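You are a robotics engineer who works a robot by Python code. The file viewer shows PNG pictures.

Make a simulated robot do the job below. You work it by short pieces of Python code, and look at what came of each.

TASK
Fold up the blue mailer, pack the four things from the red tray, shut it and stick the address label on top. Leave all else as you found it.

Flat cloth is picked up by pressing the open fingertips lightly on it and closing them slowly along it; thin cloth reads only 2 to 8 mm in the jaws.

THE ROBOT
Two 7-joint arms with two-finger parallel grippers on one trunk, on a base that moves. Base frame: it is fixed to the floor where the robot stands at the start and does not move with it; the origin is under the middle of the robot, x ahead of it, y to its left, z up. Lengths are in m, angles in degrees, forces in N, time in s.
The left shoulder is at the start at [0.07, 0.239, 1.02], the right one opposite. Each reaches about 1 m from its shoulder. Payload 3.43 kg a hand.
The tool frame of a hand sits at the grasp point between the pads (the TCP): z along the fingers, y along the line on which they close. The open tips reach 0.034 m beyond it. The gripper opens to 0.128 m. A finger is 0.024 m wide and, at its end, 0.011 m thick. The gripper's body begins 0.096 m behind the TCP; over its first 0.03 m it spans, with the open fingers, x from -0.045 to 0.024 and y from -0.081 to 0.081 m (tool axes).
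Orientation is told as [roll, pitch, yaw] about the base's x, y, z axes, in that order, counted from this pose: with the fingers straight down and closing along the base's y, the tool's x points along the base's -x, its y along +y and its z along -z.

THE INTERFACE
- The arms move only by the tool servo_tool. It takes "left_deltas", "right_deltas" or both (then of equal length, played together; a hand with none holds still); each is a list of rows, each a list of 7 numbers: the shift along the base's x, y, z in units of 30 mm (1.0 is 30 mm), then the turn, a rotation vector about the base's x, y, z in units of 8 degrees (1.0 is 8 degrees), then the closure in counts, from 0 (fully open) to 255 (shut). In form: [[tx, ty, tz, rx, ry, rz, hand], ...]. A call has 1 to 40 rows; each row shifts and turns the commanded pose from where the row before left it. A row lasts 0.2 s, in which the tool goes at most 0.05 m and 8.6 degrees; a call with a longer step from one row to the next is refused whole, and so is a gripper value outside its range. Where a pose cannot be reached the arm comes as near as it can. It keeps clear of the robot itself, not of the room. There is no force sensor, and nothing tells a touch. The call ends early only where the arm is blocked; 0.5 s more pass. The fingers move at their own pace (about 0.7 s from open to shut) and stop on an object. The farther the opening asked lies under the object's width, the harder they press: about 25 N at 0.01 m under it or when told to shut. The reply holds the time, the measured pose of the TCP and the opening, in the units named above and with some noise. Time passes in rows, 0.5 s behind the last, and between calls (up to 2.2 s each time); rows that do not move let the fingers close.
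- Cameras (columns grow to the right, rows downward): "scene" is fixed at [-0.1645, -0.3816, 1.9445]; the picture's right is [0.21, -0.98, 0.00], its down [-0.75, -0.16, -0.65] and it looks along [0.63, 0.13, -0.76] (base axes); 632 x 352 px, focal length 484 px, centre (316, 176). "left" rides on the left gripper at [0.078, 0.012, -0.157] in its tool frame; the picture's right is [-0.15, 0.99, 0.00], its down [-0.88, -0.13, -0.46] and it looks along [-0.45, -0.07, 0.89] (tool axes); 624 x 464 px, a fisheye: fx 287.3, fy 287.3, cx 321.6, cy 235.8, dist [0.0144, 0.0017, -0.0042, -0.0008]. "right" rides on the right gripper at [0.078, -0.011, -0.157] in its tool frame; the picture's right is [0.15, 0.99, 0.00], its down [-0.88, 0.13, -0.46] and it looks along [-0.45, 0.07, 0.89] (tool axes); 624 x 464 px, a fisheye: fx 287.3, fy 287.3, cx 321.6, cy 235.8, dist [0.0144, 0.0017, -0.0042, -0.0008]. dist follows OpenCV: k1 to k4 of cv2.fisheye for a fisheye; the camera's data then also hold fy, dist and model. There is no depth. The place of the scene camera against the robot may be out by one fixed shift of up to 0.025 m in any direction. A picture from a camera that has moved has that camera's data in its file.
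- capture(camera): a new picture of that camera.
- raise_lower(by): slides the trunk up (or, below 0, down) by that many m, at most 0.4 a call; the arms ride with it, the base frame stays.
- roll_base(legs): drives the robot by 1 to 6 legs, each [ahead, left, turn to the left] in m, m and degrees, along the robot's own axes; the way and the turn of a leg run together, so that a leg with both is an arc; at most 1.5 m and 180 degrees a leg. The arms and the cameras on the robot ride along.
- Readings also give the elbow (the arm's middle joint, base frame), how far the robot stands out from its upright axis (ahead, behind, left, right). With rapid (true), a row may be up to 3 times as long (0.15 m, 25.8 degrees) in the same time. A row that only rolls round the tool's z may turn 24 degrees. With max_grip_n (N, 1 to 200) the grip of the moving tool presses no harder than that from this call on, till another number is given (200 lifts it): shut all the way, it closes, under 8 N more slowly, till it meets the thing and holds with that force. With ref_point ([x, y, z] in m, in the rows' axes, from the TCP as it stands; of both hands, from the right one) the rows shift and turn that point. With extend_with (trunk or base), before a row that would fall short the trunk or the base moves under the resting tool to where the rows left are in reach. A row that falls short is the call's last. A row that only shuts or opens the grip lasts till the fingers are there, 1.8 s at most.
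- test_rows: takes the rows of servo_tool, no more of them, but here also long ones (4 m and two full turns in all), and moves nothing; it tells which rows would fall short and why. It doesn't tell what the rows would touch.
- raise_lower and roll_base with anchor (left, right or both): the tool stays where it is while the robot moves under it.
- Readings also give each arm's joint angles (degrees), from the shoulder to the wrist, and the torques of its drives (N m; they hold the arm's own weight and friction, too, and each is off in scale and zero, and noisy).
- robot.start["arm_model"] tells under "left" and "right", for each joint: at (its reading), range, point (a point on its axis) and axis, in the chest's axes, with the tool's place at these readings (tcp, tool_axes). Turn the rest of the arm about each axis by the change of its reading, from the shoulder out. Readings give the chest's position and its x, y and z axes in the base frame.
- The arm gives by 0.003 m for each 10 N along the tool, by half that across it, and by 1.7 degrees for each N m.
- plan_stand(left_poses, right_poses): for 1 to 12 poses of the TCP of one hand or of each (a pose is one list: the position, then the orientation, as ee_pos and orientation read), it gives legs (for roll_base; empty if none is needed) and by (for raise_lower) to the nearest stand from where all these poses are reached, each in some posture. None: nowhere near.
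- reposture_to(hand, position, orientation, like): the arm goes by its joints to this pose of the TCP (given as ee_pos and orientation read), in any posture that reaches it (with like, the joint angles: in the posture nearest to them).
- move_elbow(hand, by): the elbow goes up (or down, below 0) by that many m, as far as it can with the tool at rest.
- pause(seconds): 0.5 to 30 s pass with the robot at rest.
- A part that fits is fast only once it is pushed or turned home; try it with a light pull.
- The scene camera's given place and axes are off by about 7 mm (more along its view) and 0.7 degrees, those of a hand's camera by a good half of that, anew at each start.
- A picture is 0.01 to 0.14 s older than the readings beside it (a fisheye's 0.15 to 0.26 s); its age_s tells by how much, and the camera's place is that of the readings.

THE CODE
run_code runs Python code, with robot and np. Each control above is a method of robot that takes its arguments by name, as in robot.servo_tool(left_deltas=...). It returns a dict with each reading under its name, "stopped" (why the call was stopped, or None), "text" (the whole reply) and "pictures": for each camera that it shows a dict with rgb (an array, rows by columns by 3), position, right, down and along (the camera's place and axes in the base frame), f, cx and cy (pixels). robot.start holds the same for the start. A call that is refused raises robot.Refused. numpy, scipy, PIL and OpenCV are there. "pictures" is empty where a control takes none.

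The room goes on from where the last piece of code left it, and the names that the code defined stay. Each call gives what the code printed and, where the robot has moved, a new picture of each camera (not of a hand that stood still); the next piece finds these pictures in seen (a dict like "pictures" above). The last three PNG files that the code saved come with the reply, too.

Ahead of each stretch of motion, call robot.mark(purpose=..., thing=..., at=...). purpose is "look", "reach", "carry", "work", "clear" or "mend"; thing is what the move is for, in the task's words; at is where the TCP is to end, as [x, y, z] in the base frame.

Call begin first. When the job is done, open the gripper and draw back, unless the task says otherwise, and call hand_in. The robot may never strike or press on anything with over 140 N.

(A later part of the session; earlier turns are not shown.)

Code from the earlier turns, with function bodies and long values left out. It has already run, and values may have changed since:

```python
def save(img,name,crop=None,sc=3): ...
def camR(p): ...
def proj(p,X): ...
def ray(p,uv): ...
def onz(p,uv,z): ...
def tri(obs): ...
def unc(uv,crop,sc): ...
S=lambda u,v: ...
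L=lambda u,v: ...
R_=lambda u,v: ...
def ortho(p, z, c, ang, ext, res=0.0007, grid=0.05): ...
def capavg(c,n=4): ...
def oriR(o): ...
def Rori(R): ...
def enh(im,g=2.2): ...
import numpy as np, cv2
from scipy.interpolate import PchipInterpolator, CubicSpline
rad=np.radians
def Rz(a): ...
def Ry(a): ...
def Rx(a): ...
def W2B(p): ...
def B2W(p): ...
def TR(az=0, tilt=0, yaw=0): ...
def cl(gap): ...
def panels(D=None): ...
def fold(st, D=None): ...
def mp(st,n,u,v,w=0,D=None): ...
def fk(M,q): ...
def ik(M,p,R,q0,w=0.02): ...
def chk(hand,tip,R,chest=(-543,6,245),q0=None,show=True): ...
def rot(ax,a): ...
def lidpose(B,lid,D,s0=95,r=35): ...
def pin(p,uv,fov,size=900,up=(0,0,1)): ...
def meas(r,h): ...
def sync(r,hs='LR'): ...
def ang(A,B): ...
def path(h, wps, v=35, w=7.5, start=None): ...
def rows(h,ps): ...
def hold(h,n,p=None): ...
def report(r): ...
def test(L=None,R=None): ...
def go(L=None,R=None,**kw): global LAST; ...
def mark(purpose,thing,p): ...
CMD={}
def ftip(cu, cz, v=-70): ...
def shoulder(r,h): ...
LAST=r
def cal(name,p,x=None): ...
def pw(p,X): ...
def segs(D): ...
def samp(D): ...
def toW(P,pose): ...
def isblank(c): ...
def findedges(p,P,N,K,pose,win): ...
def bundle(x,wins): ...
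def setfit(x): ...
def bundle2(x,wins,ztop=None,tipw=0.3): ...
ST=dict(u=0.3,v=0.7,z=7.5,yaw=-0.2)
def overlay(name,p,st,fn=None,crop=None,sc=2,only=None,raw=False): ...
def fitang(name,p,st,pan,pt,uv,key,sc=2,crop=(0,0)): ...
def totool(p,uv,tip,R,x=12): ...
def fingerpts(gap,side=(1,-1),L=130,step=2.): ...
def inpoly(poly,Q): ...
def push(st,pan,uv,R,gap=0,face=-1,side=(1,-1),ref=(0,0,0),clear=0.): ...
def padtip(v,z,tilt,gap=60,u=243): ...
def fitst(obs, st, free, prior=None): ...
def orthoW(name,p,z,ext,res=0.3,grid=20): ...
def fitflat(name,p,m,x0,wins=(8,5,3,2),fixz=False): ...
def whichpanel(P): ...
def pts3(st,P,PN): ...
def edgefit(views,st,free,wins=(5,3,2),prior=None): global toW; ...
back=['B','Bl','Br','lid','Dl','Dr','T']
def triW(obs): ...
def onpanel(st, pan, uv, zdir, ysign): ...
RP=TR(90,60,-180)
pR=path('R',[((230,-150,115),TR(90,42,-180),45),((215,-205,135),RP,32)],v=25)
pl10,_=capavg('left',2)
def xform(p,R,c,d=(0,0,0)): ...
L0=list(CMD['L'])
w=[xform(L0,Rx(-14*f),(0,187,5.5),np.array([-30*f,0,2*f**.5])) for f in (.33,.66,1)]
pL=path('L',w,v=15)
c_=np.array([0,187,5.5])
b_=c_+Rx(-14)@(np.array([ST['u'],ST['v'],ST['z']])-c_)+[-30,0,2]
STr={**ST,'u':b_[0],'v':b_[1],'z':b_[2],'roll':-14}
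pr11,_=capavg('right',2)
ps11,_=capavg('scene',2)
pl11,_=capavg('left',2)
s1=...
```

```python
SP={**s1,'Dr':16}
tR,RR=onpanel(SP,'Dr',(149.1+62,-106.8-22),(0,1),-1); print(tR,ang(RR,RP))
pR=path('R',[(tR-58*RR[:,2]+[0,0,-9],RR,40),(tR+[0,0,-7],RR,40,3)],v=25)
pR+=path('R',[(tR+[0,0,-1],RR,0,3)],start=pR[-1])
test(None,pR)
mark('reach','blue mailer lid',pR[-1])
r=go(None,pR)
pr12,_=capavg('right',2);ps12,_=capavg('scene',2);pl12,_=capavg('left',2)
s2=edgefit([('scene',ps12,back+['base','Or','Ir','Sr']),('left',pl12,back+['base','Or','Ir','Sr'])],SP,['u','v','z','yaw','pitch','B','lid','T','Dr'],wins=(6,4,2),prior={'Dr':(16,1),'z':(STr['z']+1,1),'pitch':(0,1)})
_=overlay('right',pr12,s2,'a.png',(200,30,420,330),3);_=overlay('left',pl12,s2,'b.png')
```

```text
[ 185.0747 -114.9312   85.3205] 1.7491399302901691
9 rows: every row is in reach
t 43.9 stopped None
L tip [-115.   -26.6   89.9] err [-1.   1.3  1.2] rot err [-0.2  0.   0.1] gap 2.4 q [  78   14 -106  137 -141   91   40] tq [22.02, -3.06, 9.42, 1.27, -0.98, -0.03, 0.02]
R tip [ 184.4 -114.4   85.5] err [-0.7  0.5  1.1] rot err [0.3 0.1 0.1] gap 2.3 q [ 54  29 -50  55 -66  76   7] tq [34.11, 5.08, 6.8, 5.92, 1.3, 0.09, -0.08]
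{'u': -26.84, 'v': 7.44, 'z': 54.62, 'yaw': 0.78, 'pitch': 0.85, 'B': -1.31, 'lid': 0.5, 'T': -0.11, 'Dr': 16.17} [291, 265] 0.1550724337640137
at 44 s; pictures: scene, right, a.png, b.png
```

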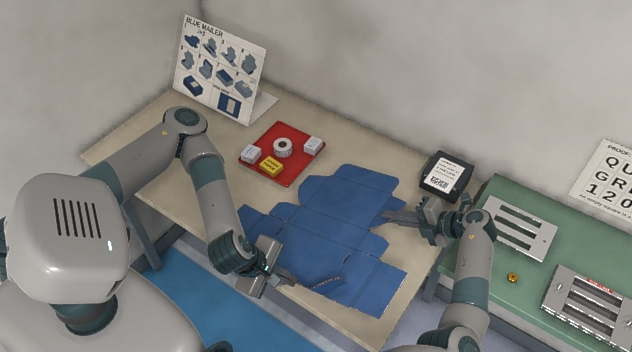

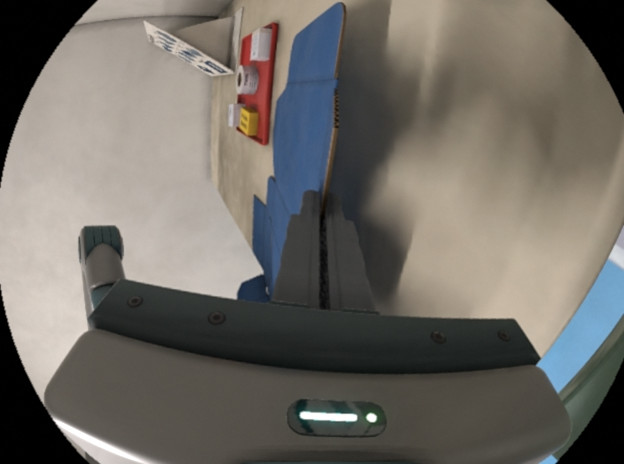

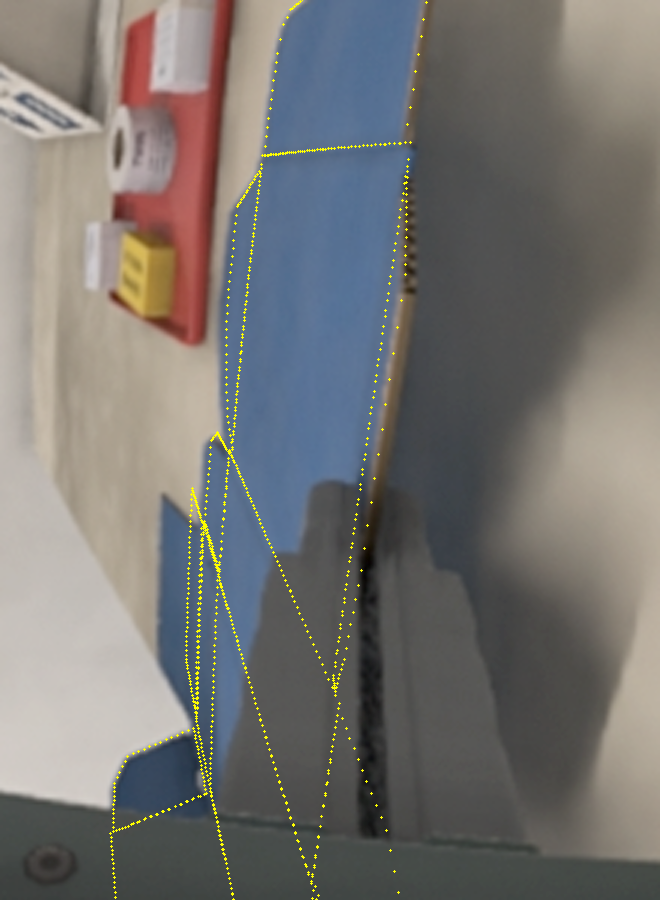

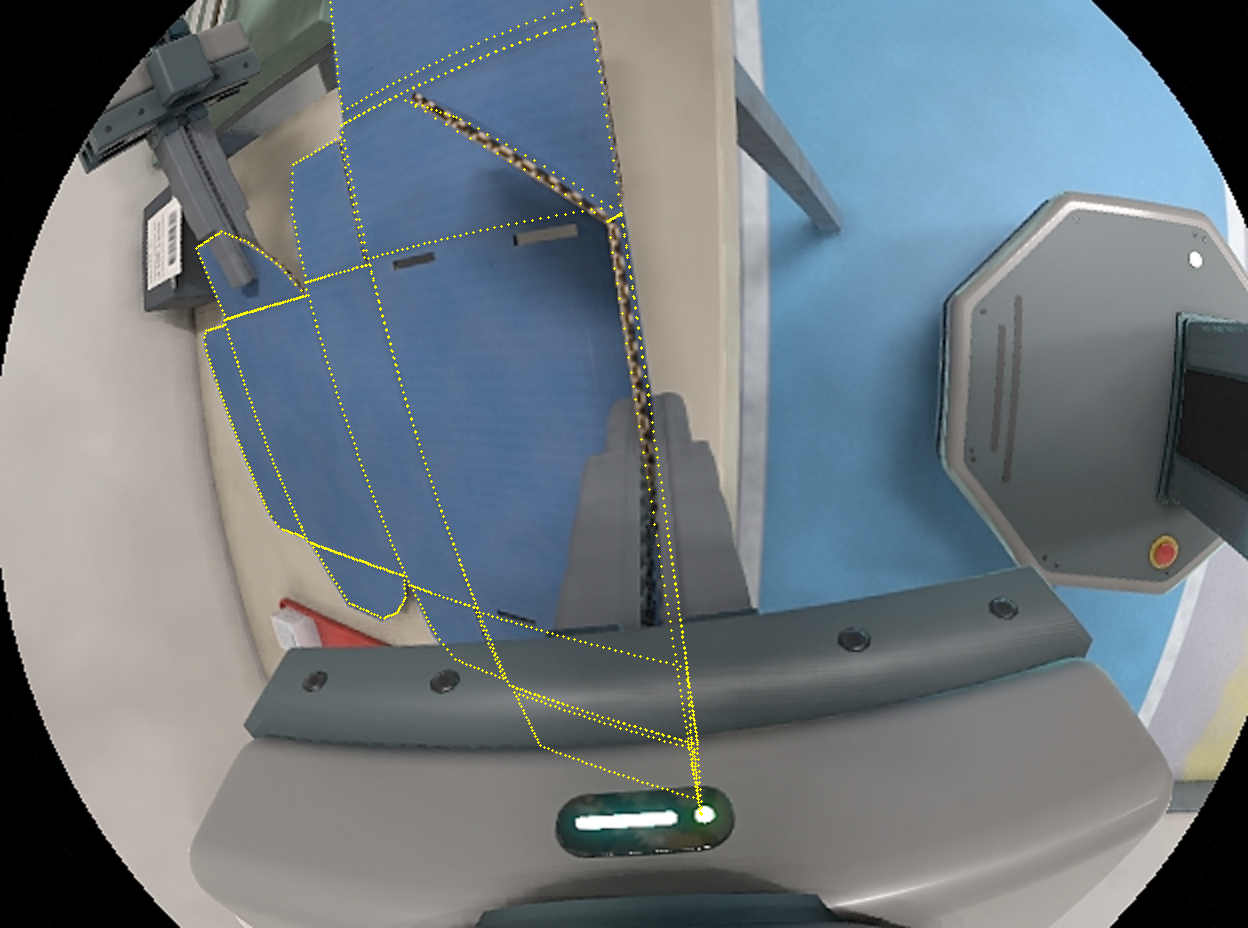

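```python
def grasp(st,pan,p):
    R,t=fold(st)[1][pan]; return (pan,R.T@(p[0]-t),R.T@p[1],p[2])
def held(st,G):
    R,t=fold(st)[1][G[0]]; return [R@G[1]+t,R@G[2],G[3]]
def states(ks,ns):
    # smooth run through key states; ns rows between them
    T=np.r_[0,np.cumsum(ns)];kk=sorted(set().union(*ks));V=np.array([[k.get(x,0) for x in kk] for k in ks],float)
    return [dict(zip(kk,v)) for v in PchipInterpolator(T,V)(np.arange(1,T[-1]+1))]
GL=grasp(s2,'F',CMD['L']);GR=grasp(s2,'Dr',CMD['R'])
flat={**s2,'u':-27,'v':0.4,'z':6.7,'yaw':0.8,'pitch':0,'roll':0,'T':0}
k0=s2;k1={**flat,'B':38,'lid':0,'Dr':26};k2={**flat,'B':95,'lid':-6,'Dr':8};k3={**flat,'B':145,'lid':-32,'Dr':0}
SS=states([k0,k1,k2,k3],[7,8,7])
pL=[held(x,GL) for x in SS];pR=[held(x,GR) for x in SS]
def bodypts(p):
    B=np.array([[x,y,z] for x in(-45,24) for y in(-81,81) for z in(-130,-195)]);return p[0]+B@p[1].T
for p in pR[::2]:
    B=bodypts(p);print(np.round(p[0]),np.round(B[np.argmin(B[:,2])]),np.round(B[B[:,1]<-285][:,2].min(initial=999)))
print(max(ang(a[1],b[1]) for a,b in zip(pR,pR[1:])))
test(pL,pR)
```

```text
[ 184. -115.   81.] [ 144. -269.   73.] 105.0
[ 179. -118.   77.] [ 143. -273.   58.] 88.0
[ 168. -123.   80.] [ 137. -276.   49.] 75.0
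[ 151. -126.   95.] [ 128. -278.   54.] 77.0
[ 130. -126.  115.] [ 120. -278.   66.] 82.0
[ 104. -127.  130.] [ 118. -276.   73.] 82.0
[  75. -128.  138.] [ 116. -272.   82.] 85.0
[  45. -128.  140.] [ 109. -267.   93.] 94.0
[  18. -129.  135.] [ -69. -317.   76.] 76.0
[  -4. -129.  126.] [ -75. -321.   58.] 58.0
[ -22. -129.  113.] [ -81. -324.   41.] 41.0
7.207592609844912
22 rows: every row is in reach
at 44 s; pictures: scene
```

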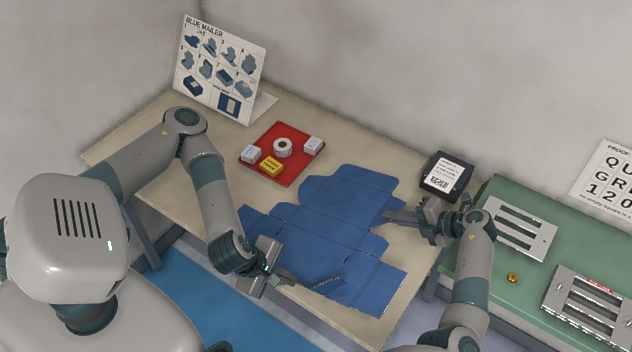

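```python
k1={**flat,'B':48,'lid':0,'Dr':27}
kh={k:0.62*k0.get(k,0)+0.38*k1.get(k,0) for k in set(k0)|set(k1)};kh.update(B=21,Dr=23)
SS=states([k0,kh,k1,k2],[4,5,7])
pL=[held(x,GL) for x in SS];pR=[held(x,GR) for x in SS]
print([int(bodypts(p)[:,2].min()) for p in pR],max(ang(a[1],b[1]) for a,b in zip([CMD['R']]+pR,pR)))
mark('work','blue mailer back wall',pR[-1])
r=go(pL,pR)
pr13,_=capavg('right',2);ps13,_=capavg('scene',2);pl13,_=capavg('left',2)
_=overlay('right',pr13,k2,'a.png');_=overlay('left',pl13,k2,'b.png');_=overlay('scene',ps13,k2,'c.png',(200,130,480,352),4)
```

```text
[85, 89, 91, 92, 88, 80, 72, 66, 68, 74, 77, 80, 82, 85, 88, 93] 7.595802851010885
t 47.6 stopped None
L tip [-117.2  -40.3   33.4] err [-2.7  1.7  3.1] rot err [-0.1  0.3  0.2] gap 2.4 q [  75    3 -112  125 -135   97   38] tq [23.09, -2.97, 9.38, -0.05, -1.82, 0.13, -0.08]
R tip [  46.4 -128.4  142. ] err [1.2 0.  2.2] rot err [ 0.2 -0.3 -0.7] gap 2.3 q [ 19  35 -19  88 -54  67 -83] tq [18.76, 11.39, 3.1, 10.47, 1.41, 1.03, 0.16]
at 48 s; pictures: scene, right, left, a.png, b.png, c.png
```

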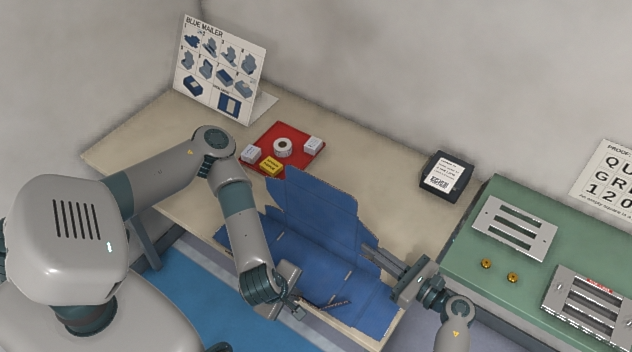

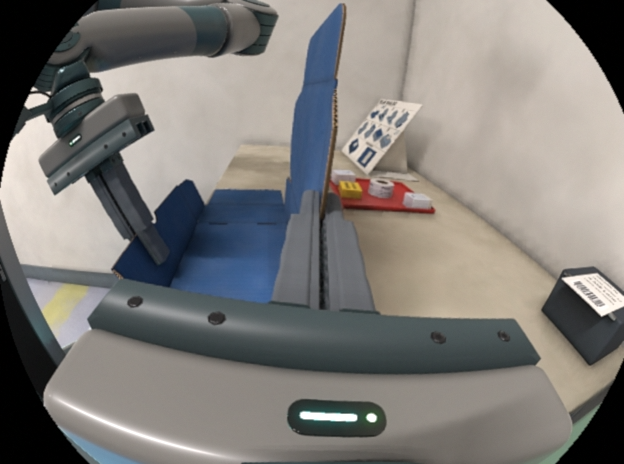

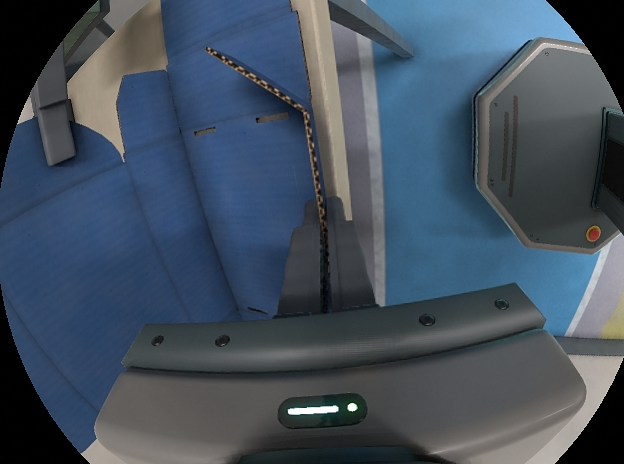

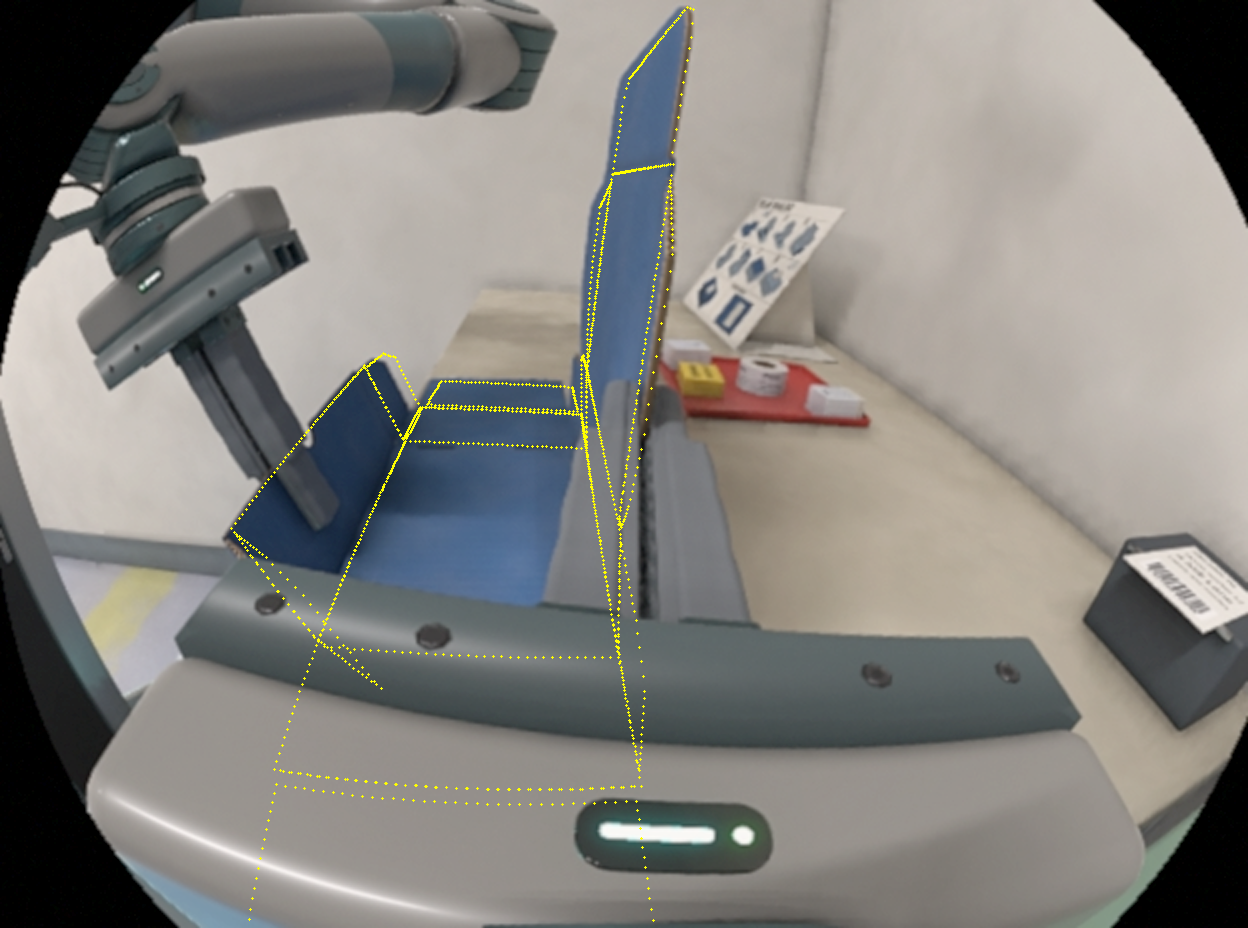

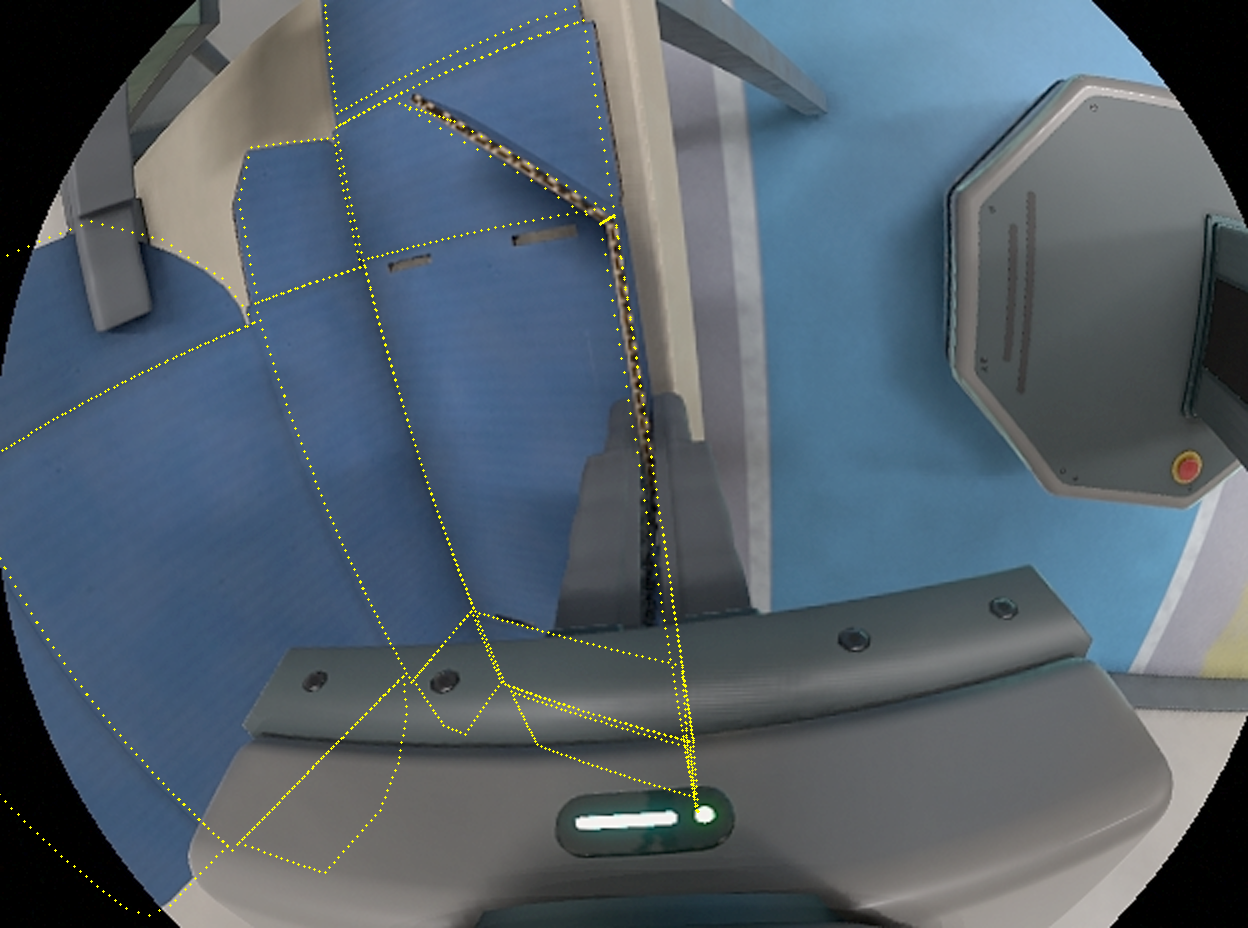

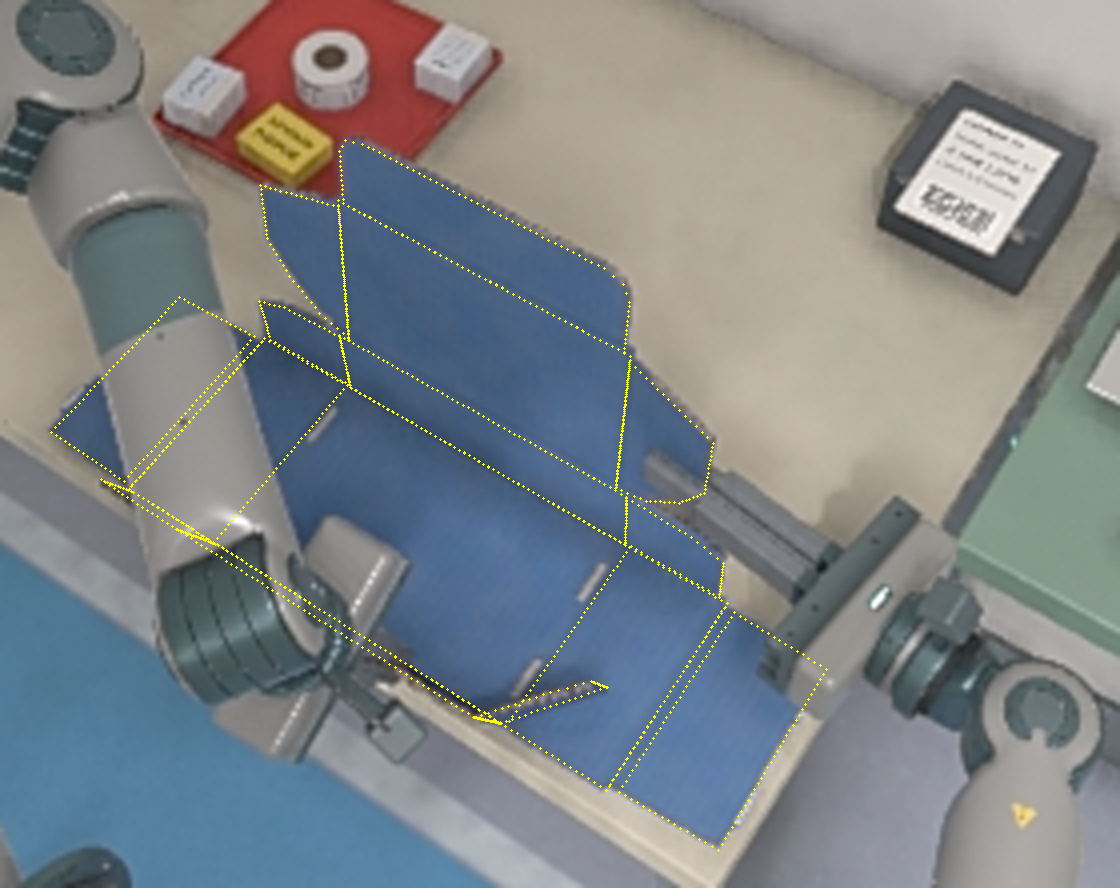

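```python
k3={**flat,'B':146,'lid':-32,'Dr':0};k4={**flat,'B':78,'lid':-12,'Dr':0}
pR=[held(x,GR) for x in states([k2,k3],[7])]
mark('work','blue mailer back wall',pR[-1])
r=go(None,pR)
pl14,_=capavg('left',1)
pR=[held(x,GR) for x in states([k3,k4],[8])]
pR+=path('R',[(None,None,50,1)],start=pR[-1])
mark('work','blue mailer back wall',pR[-1])
r=go(None,pR)
pr15,_=capavg('right',2);ps15,_=capavg('scene',2);pl15,_=capavg('left',2)
_=overlay('left',pl14,k3,'a.png');_=overlay('left',pl15,k4,'b.png');_=overlay('right',pr15,k4,'c.png')
```

```text
t 49.5 stopped None
L tip [-117.4  -40.1   33.3] err [-2.9  1.8  3.1] rot err [-0.1  0.2  0. ] gap 2.6 q [  75    3 -112  125 -135   97   38] tq [23.42, -3.02, 9.88, 0.69, -2.01, -0.17, -0.14]
R tip [ -32.  -130.4  111.3] err [-0.5 -1.   7.6] rot err [ 0.8 -1.4 -0.7] gap 3.1 q [  12   33  -15   90  -55   77 -112] tq [9.93, 12.17, -0.61, 4.21, -1.33, 0.37, 0.53]
t 52.4 stopped None
L tip [-114.5  -41.8   33.3] err [-0.   0.2  3. ] rot err [-0.3 -0.1  0. ] gap 2.5 q [  75    3 -112  125 -136   97   38] tq [21.69, -2.95, 9.02, 1.68, -0.65, 0.2, -0.02]
R tip [  94.3 -126.3  133. ] err [1.1 1.3 0.8] rot err [ 0.   0.1 -0.2] gap 49.6 q [ 33  31 -28  68 -50  80 -67] tq [27.59, 10.56, 5.32, 8.45, 1.5, -0.06, -0.13]
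at 52 s; pictures: scene, right, a.png, b.png, c.png
```

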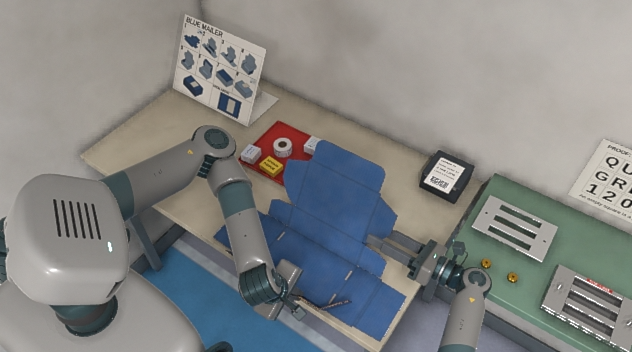

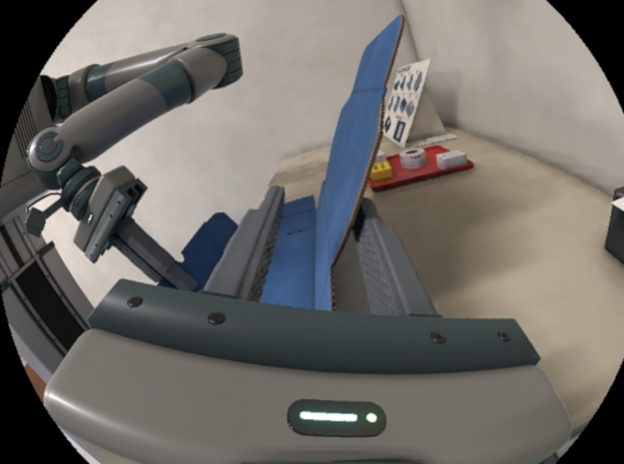

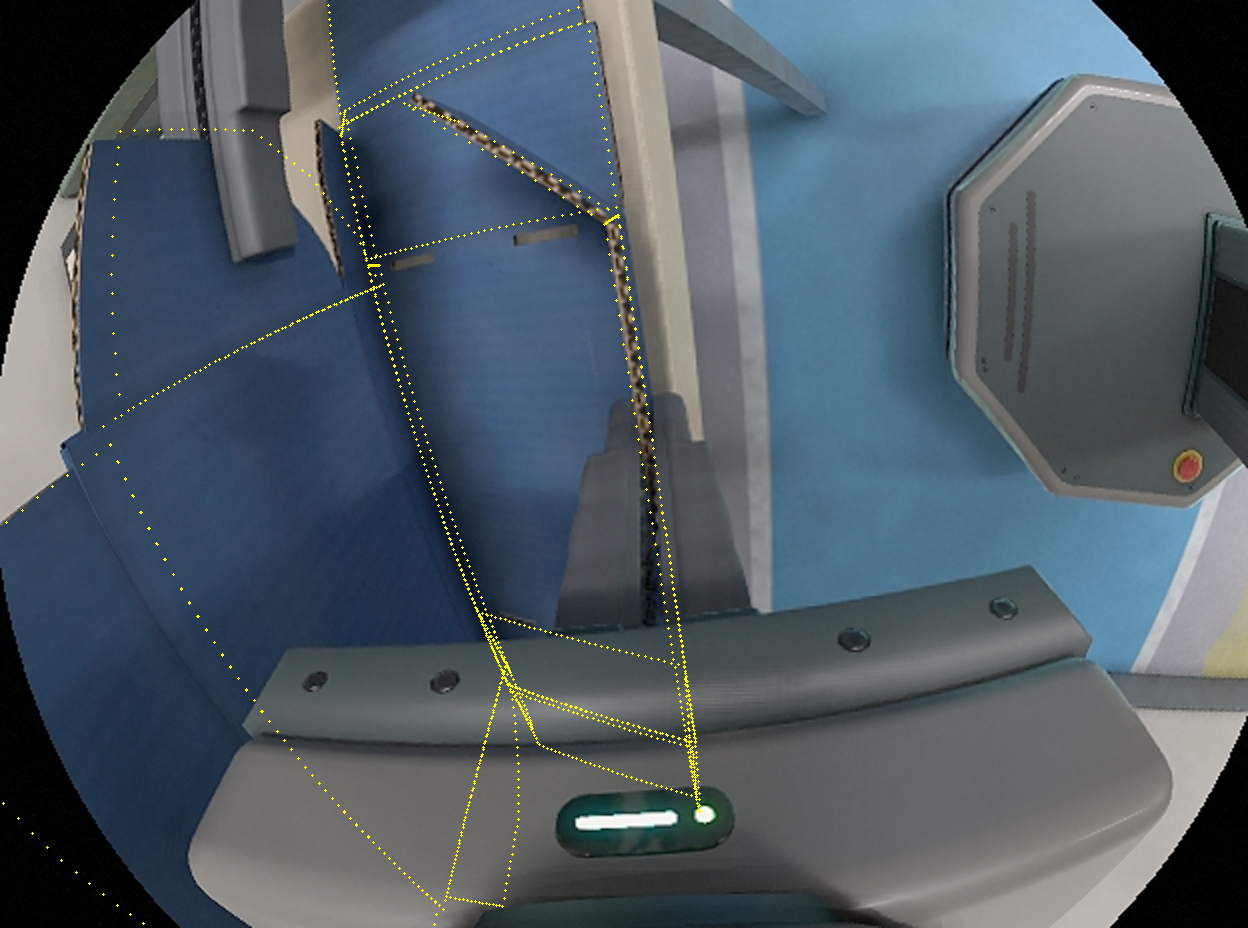

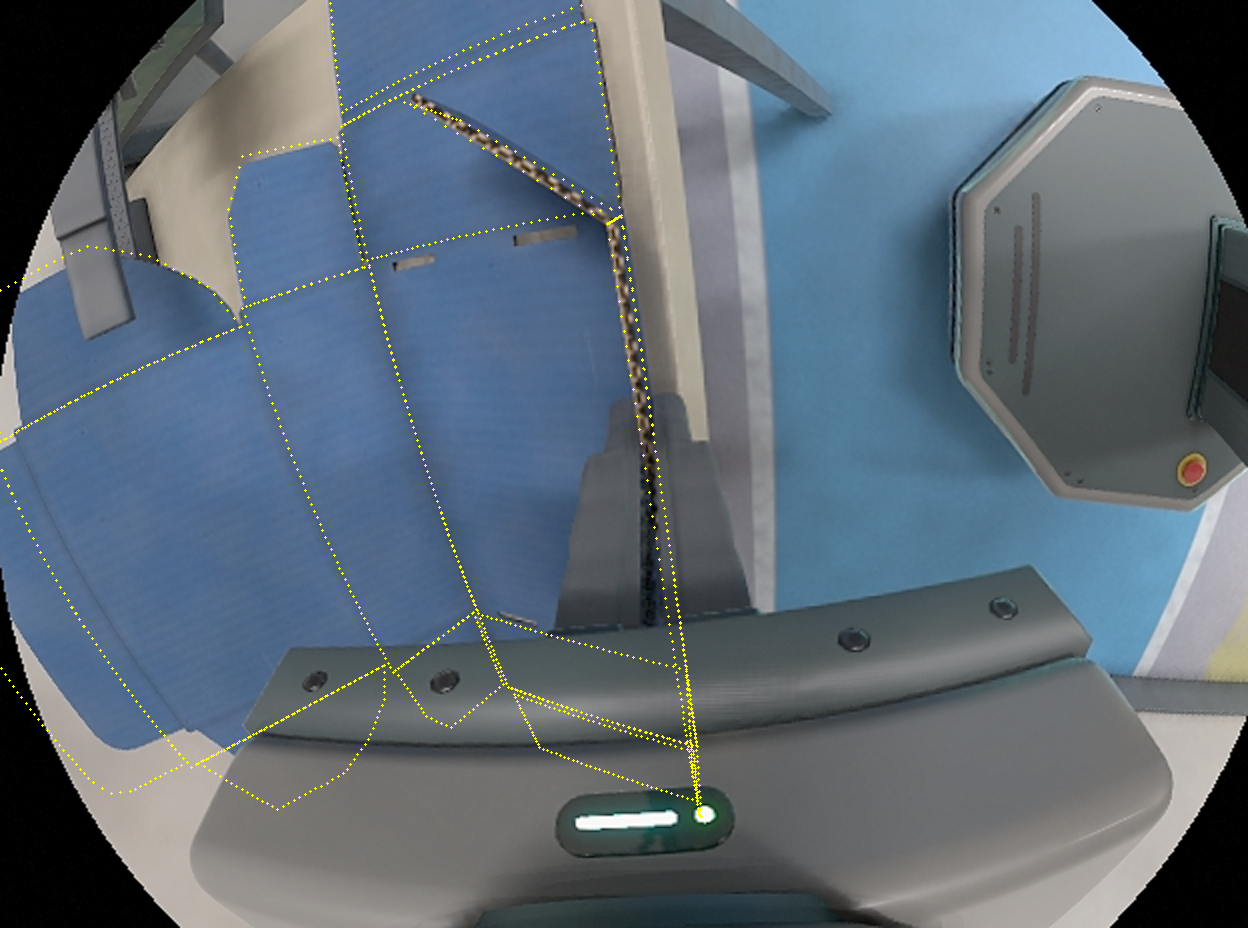

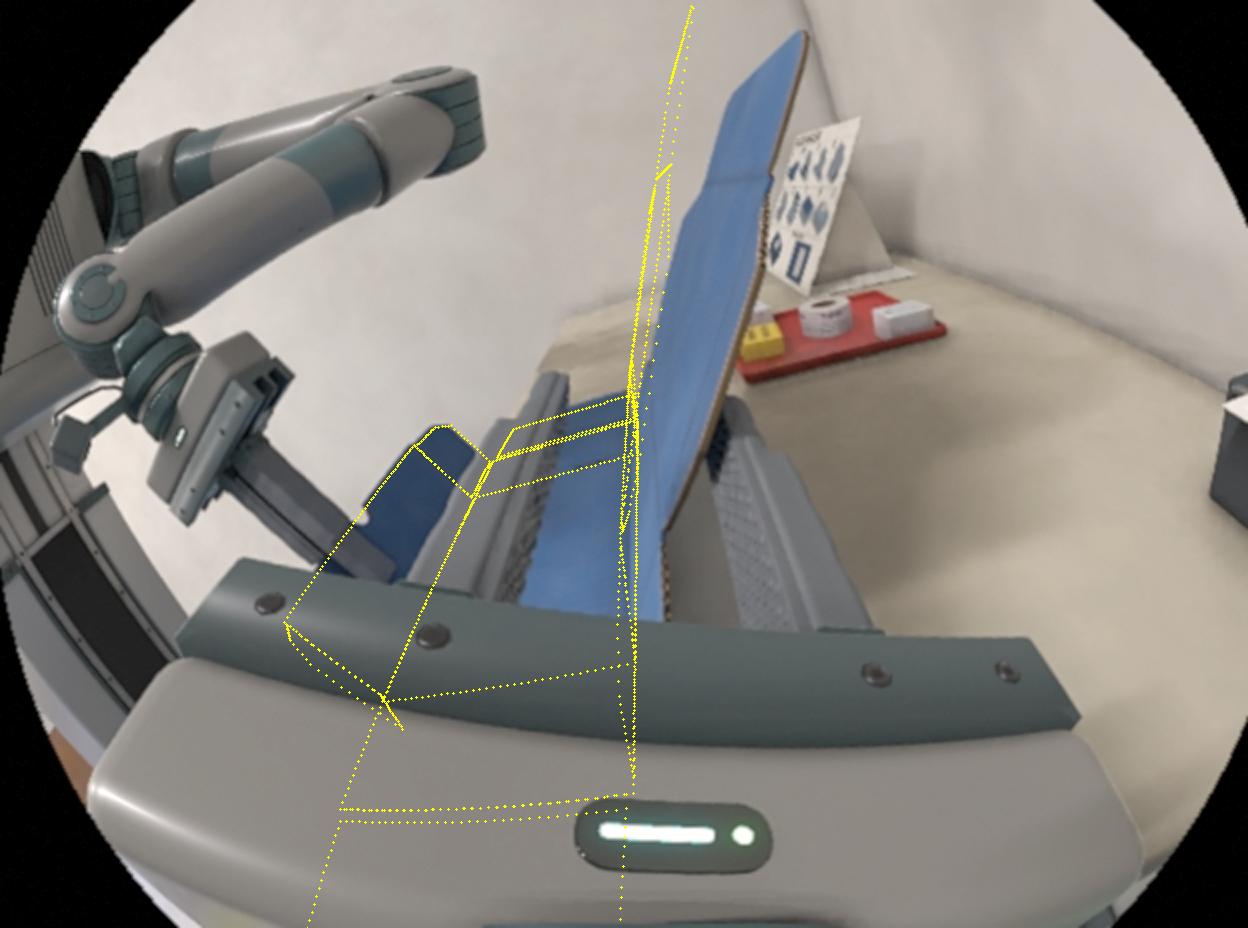

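```python
U2=lambda u,v:unc((u,v),(0,0),2)
print('overfold')
_=fitst([('left',pl14,'Br',(132,-187.2),U2(319,122)),('left',pl14,'B',(149.1,-115),U2(342,275)),('left',pl14,'lid',(298.5,-106.8),U2(64,445)),('left',pl14,'Dr',(271.5,-171),U2(92,141))],{**k3,'u':-29},['B','lid','Dr'])
print('now')
k5=fitst([('right',pr15,'B',(149.1,-115),U2(667,535)),('right',pr15,'lid',(298.5,-106.8),U2(771,177)),('right',pr15,'lid',(298.5,106.8),U2(703,185)),('right',pr15,'T',(361,-97.4),U2(806,33)),('right',pr15,'Dr',(271.5,-171),U2(764,268)),('left',pl15,'Br',(132,-187.2),U2(243,162)),('left',pl15,'lid',(298.5,106.8),U2(187,730))],k4,['B','lid','Dr','T'])
k5=edgefit([('scene',ps15,back+['base','Or','Ir','Sr']),('left',pl15,back+['base','Or','Ir','Sr'])],k5,['u','v','yaw','B','lid','T','Dr','Br'],prior={'Br':(0,3)})
_=overlay('scene',ps15,k5,'a.png',(200,130,480,352),4)
R_t=meas(LAST,'R');Rp,tp=fold(k5)[1]['Dr'];print((fingerpts(49.6,(1,),40)@R_t[1].T+R_t[0]-tp)@Rp[:,2].reshape(3,1).max(1).max() if 0 else ((fingerpts(49.6,(1,),40)@R_t[1].T+R_t[0]-tp)@Rp)[:,2].max())
```

```text
overfold
{'B': 132.6, 'lid': -15.9, 'Dr': 4.3} [-0.3 -2.   0.4  0.4  0.2  1.  -0.6 -1.3]
now
{'B': 62.2, 'lid': -2.2, 'Dr': 7.3, 'T': -0.5} [-0.2  2.5 -0.7  1.1  1.1  0.5  0.3 -1.3  0.3 -1.6 -1.8  0.7 -0.   0.6]
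{'u': -27.52, 'v': 0.3, 'yaw': 1.05, 'B': 60.08, 'lid': 0.02, 'T': -1.29, 'Dr': 4.81, 'Br': -1.47} [309, 214] 0.24958670516989825
0.2934753019161223
at 52 s; pictures: a.png
```

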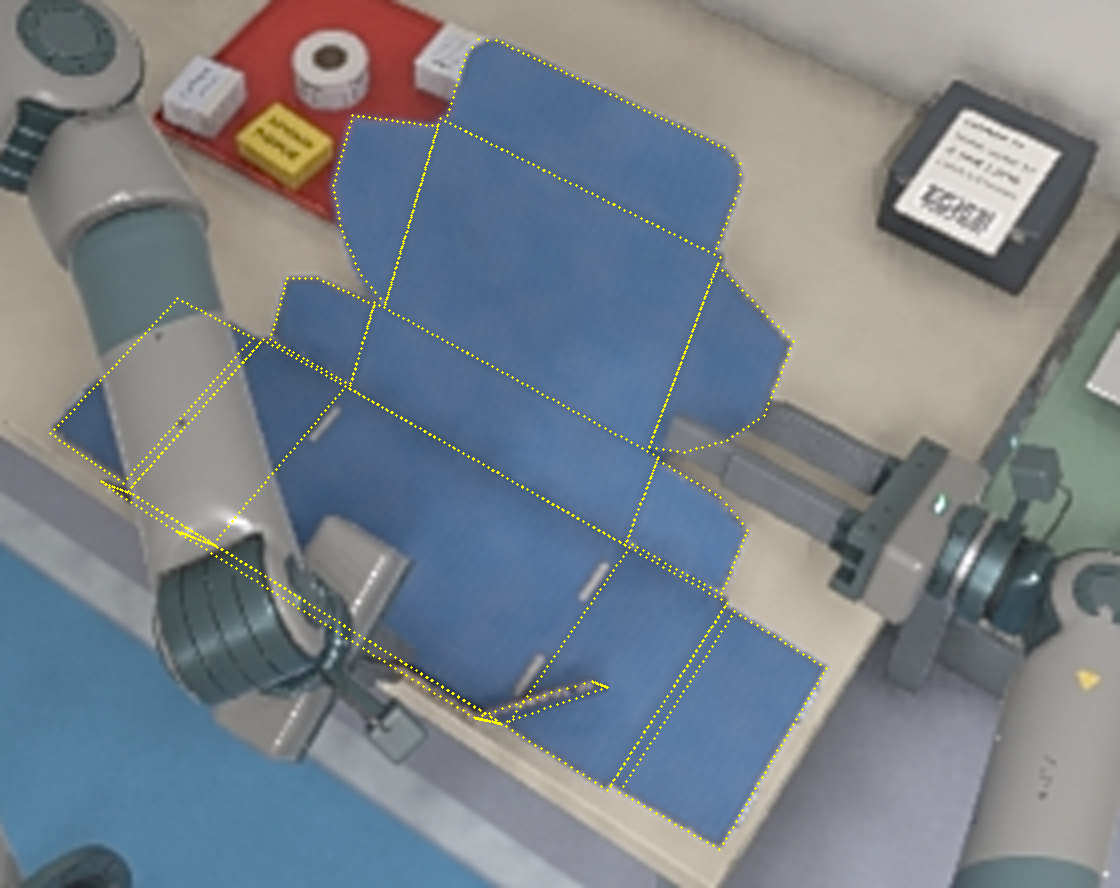

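```python
ST={**k5,'lid':0,'T':0,'Dr':4,'Br':0,'F':65,'z':6.9}
def wallgrip(B,s_,v_,el,gap,back=0,yw=0):
    pan='lid' if s_>72.7 else 'B'
    t,R=onpanel({**ST,'B':B},pan,(76.4+s_,v_),(-np.sin(rad(el)),np.cos(rad(el))),-1)
    R=R@Rx(yw)
    return (t-R[:,1]*back,R,gap)
# +y of the tool points to the back of the wall; positive yw swings the hand backward
a=wallgrip(87,33,-88,25,0);b=wallgrip(87,33,-88,25,0,0,4);print(a[0],a[1][:,1],(a[0]-100*a[1][:,2]),(b[0]-100*b[1][:,2]))
w=[wallgrip(63,122,-92,4,30,11,4),wallgrip(73,76,-90,14,26,10,4),wallgrip(84,36,-88,24,22,8,3),wallgrip(87,33,-88,25,0,0,0)+(2.5,)]
pR=path('R',w,v=22);test(None,pR)
print([np.round(p[0]) for p in pR],[int(bodypts(p)[:,2].min()) for p in pR])
```

```text
[ 52.2039 -86.2536  39.8576] [ 0.9985  0.0183 -0.0523] [  56.0761 -176.8286   82.0615] [  63.0316 -176.4803   81.5936]
9 rows: every row is in reach
[array([  96., -102.,  128.]), array([ 96., -90., 120.]), array([ 83., -89., 105.]), array([ 65., -89.,  85.]), array([ 54., -88.,  64.]), array([ 47., -87.,  46.]), array([ 46., -87.,  42.]), array([ 48., -86.,  40.]), array([ 52., -86.,  40.])] [54, 47, 47, 43, 40, 40, 45, 46, 49]
at 52 s; pictures: scene
```

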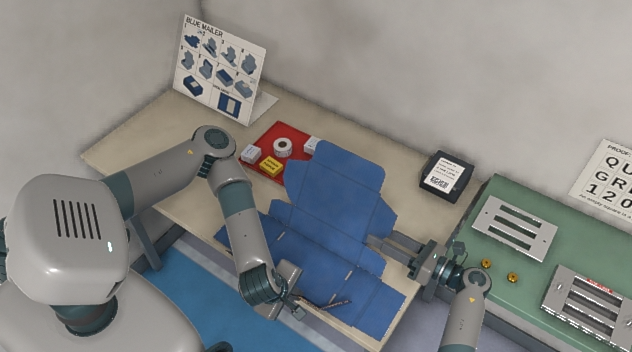

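```python
w=[wallgrip(70,130,-92,3,30,11,3),wallgrip(79,78,-90,14,26,10,4),wallgrip(85,36,-88,24,22,8,3),wallgrip(87,33,-88,25,0,0,0)+(2.5,)]
pR=path('R',w,v=22)
for p in [CMD['R']]+pR:
    B=bodypts(p);B=B[(B[:,1]<-265)];print(np.round(p[0]),np.round(B[np.argmax(B[:,0]-B[:,2])]))
mark('reach','blue mailer back wall',pR[-1])
r=go(None,pR)
pr16,_=capavg('right',2);ps16,_=capavg('scene',2);pl16,_=capavg('left',2)
ST['B']=87
ST=edgefit([('scene',ps16,back+['base','Or','Ir','Sr']),('left',pl16,back+['base','Or','Ir','Sr'])],ST,['u','v','yaw','B','lid','T','Dr'])
_=overlay('left',pl16,ST,'b.png');_=overlay('right',pr16,ST,'c.png')
```

```text
[  93. -128.  132.] [ 152. -322.   58.]
[  90. -101.  133.] [ 158. -294.   64.]
[ 84. -90. 133.] [ 162. -282.   71.]
[ 72. -89. 119.] [ 159. -282.   76.]
[ 59. -89.  94.] [ 153. -282.   70.]
[ 51. -88.  69.] [ 148. -281.   68.]
[ 46. -87.  46.] [ 144. -278.   68.]
[ 46. -87.  42.] [ 140. -278.   73.]
[ 47. -86.  40.] [ 138. -279.   74.]
[ 52. -86.  40.] [ 139. -280.   77.]
t 54.7 stopped None
L tip [-116.6  -42.4   33.6] err [-2.1 -0.4  3.4] rot err [-0.2  0.2 -0.1] gap 2.7 q [  75    3 -112  125 -136   97   38] tq [22.72, -2.88, 8.53, 0.32, -0.78, 0.68, 0.03]
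R tip [ 52.4 -85.9  42.8] err [0.2 0.4 2.9] rot err [ 0.8  0.3 -0.1] gap 2.2 q [ 32  34 -37  82 -72  70 -75] tq [21.92, 10.91, 5.02, 5.37, -0.41, -0.34, -0.26]
{'u': -26.91, 'v': -0.06, 'yaw': 0.85, 'B': 87.03, 'lid': -3.76, 'T': -1.02, 'Dr': 8.4} [277, 130] 0.18117669199380754
at 55 s; pictures: scene, right, b.png, c.png
```

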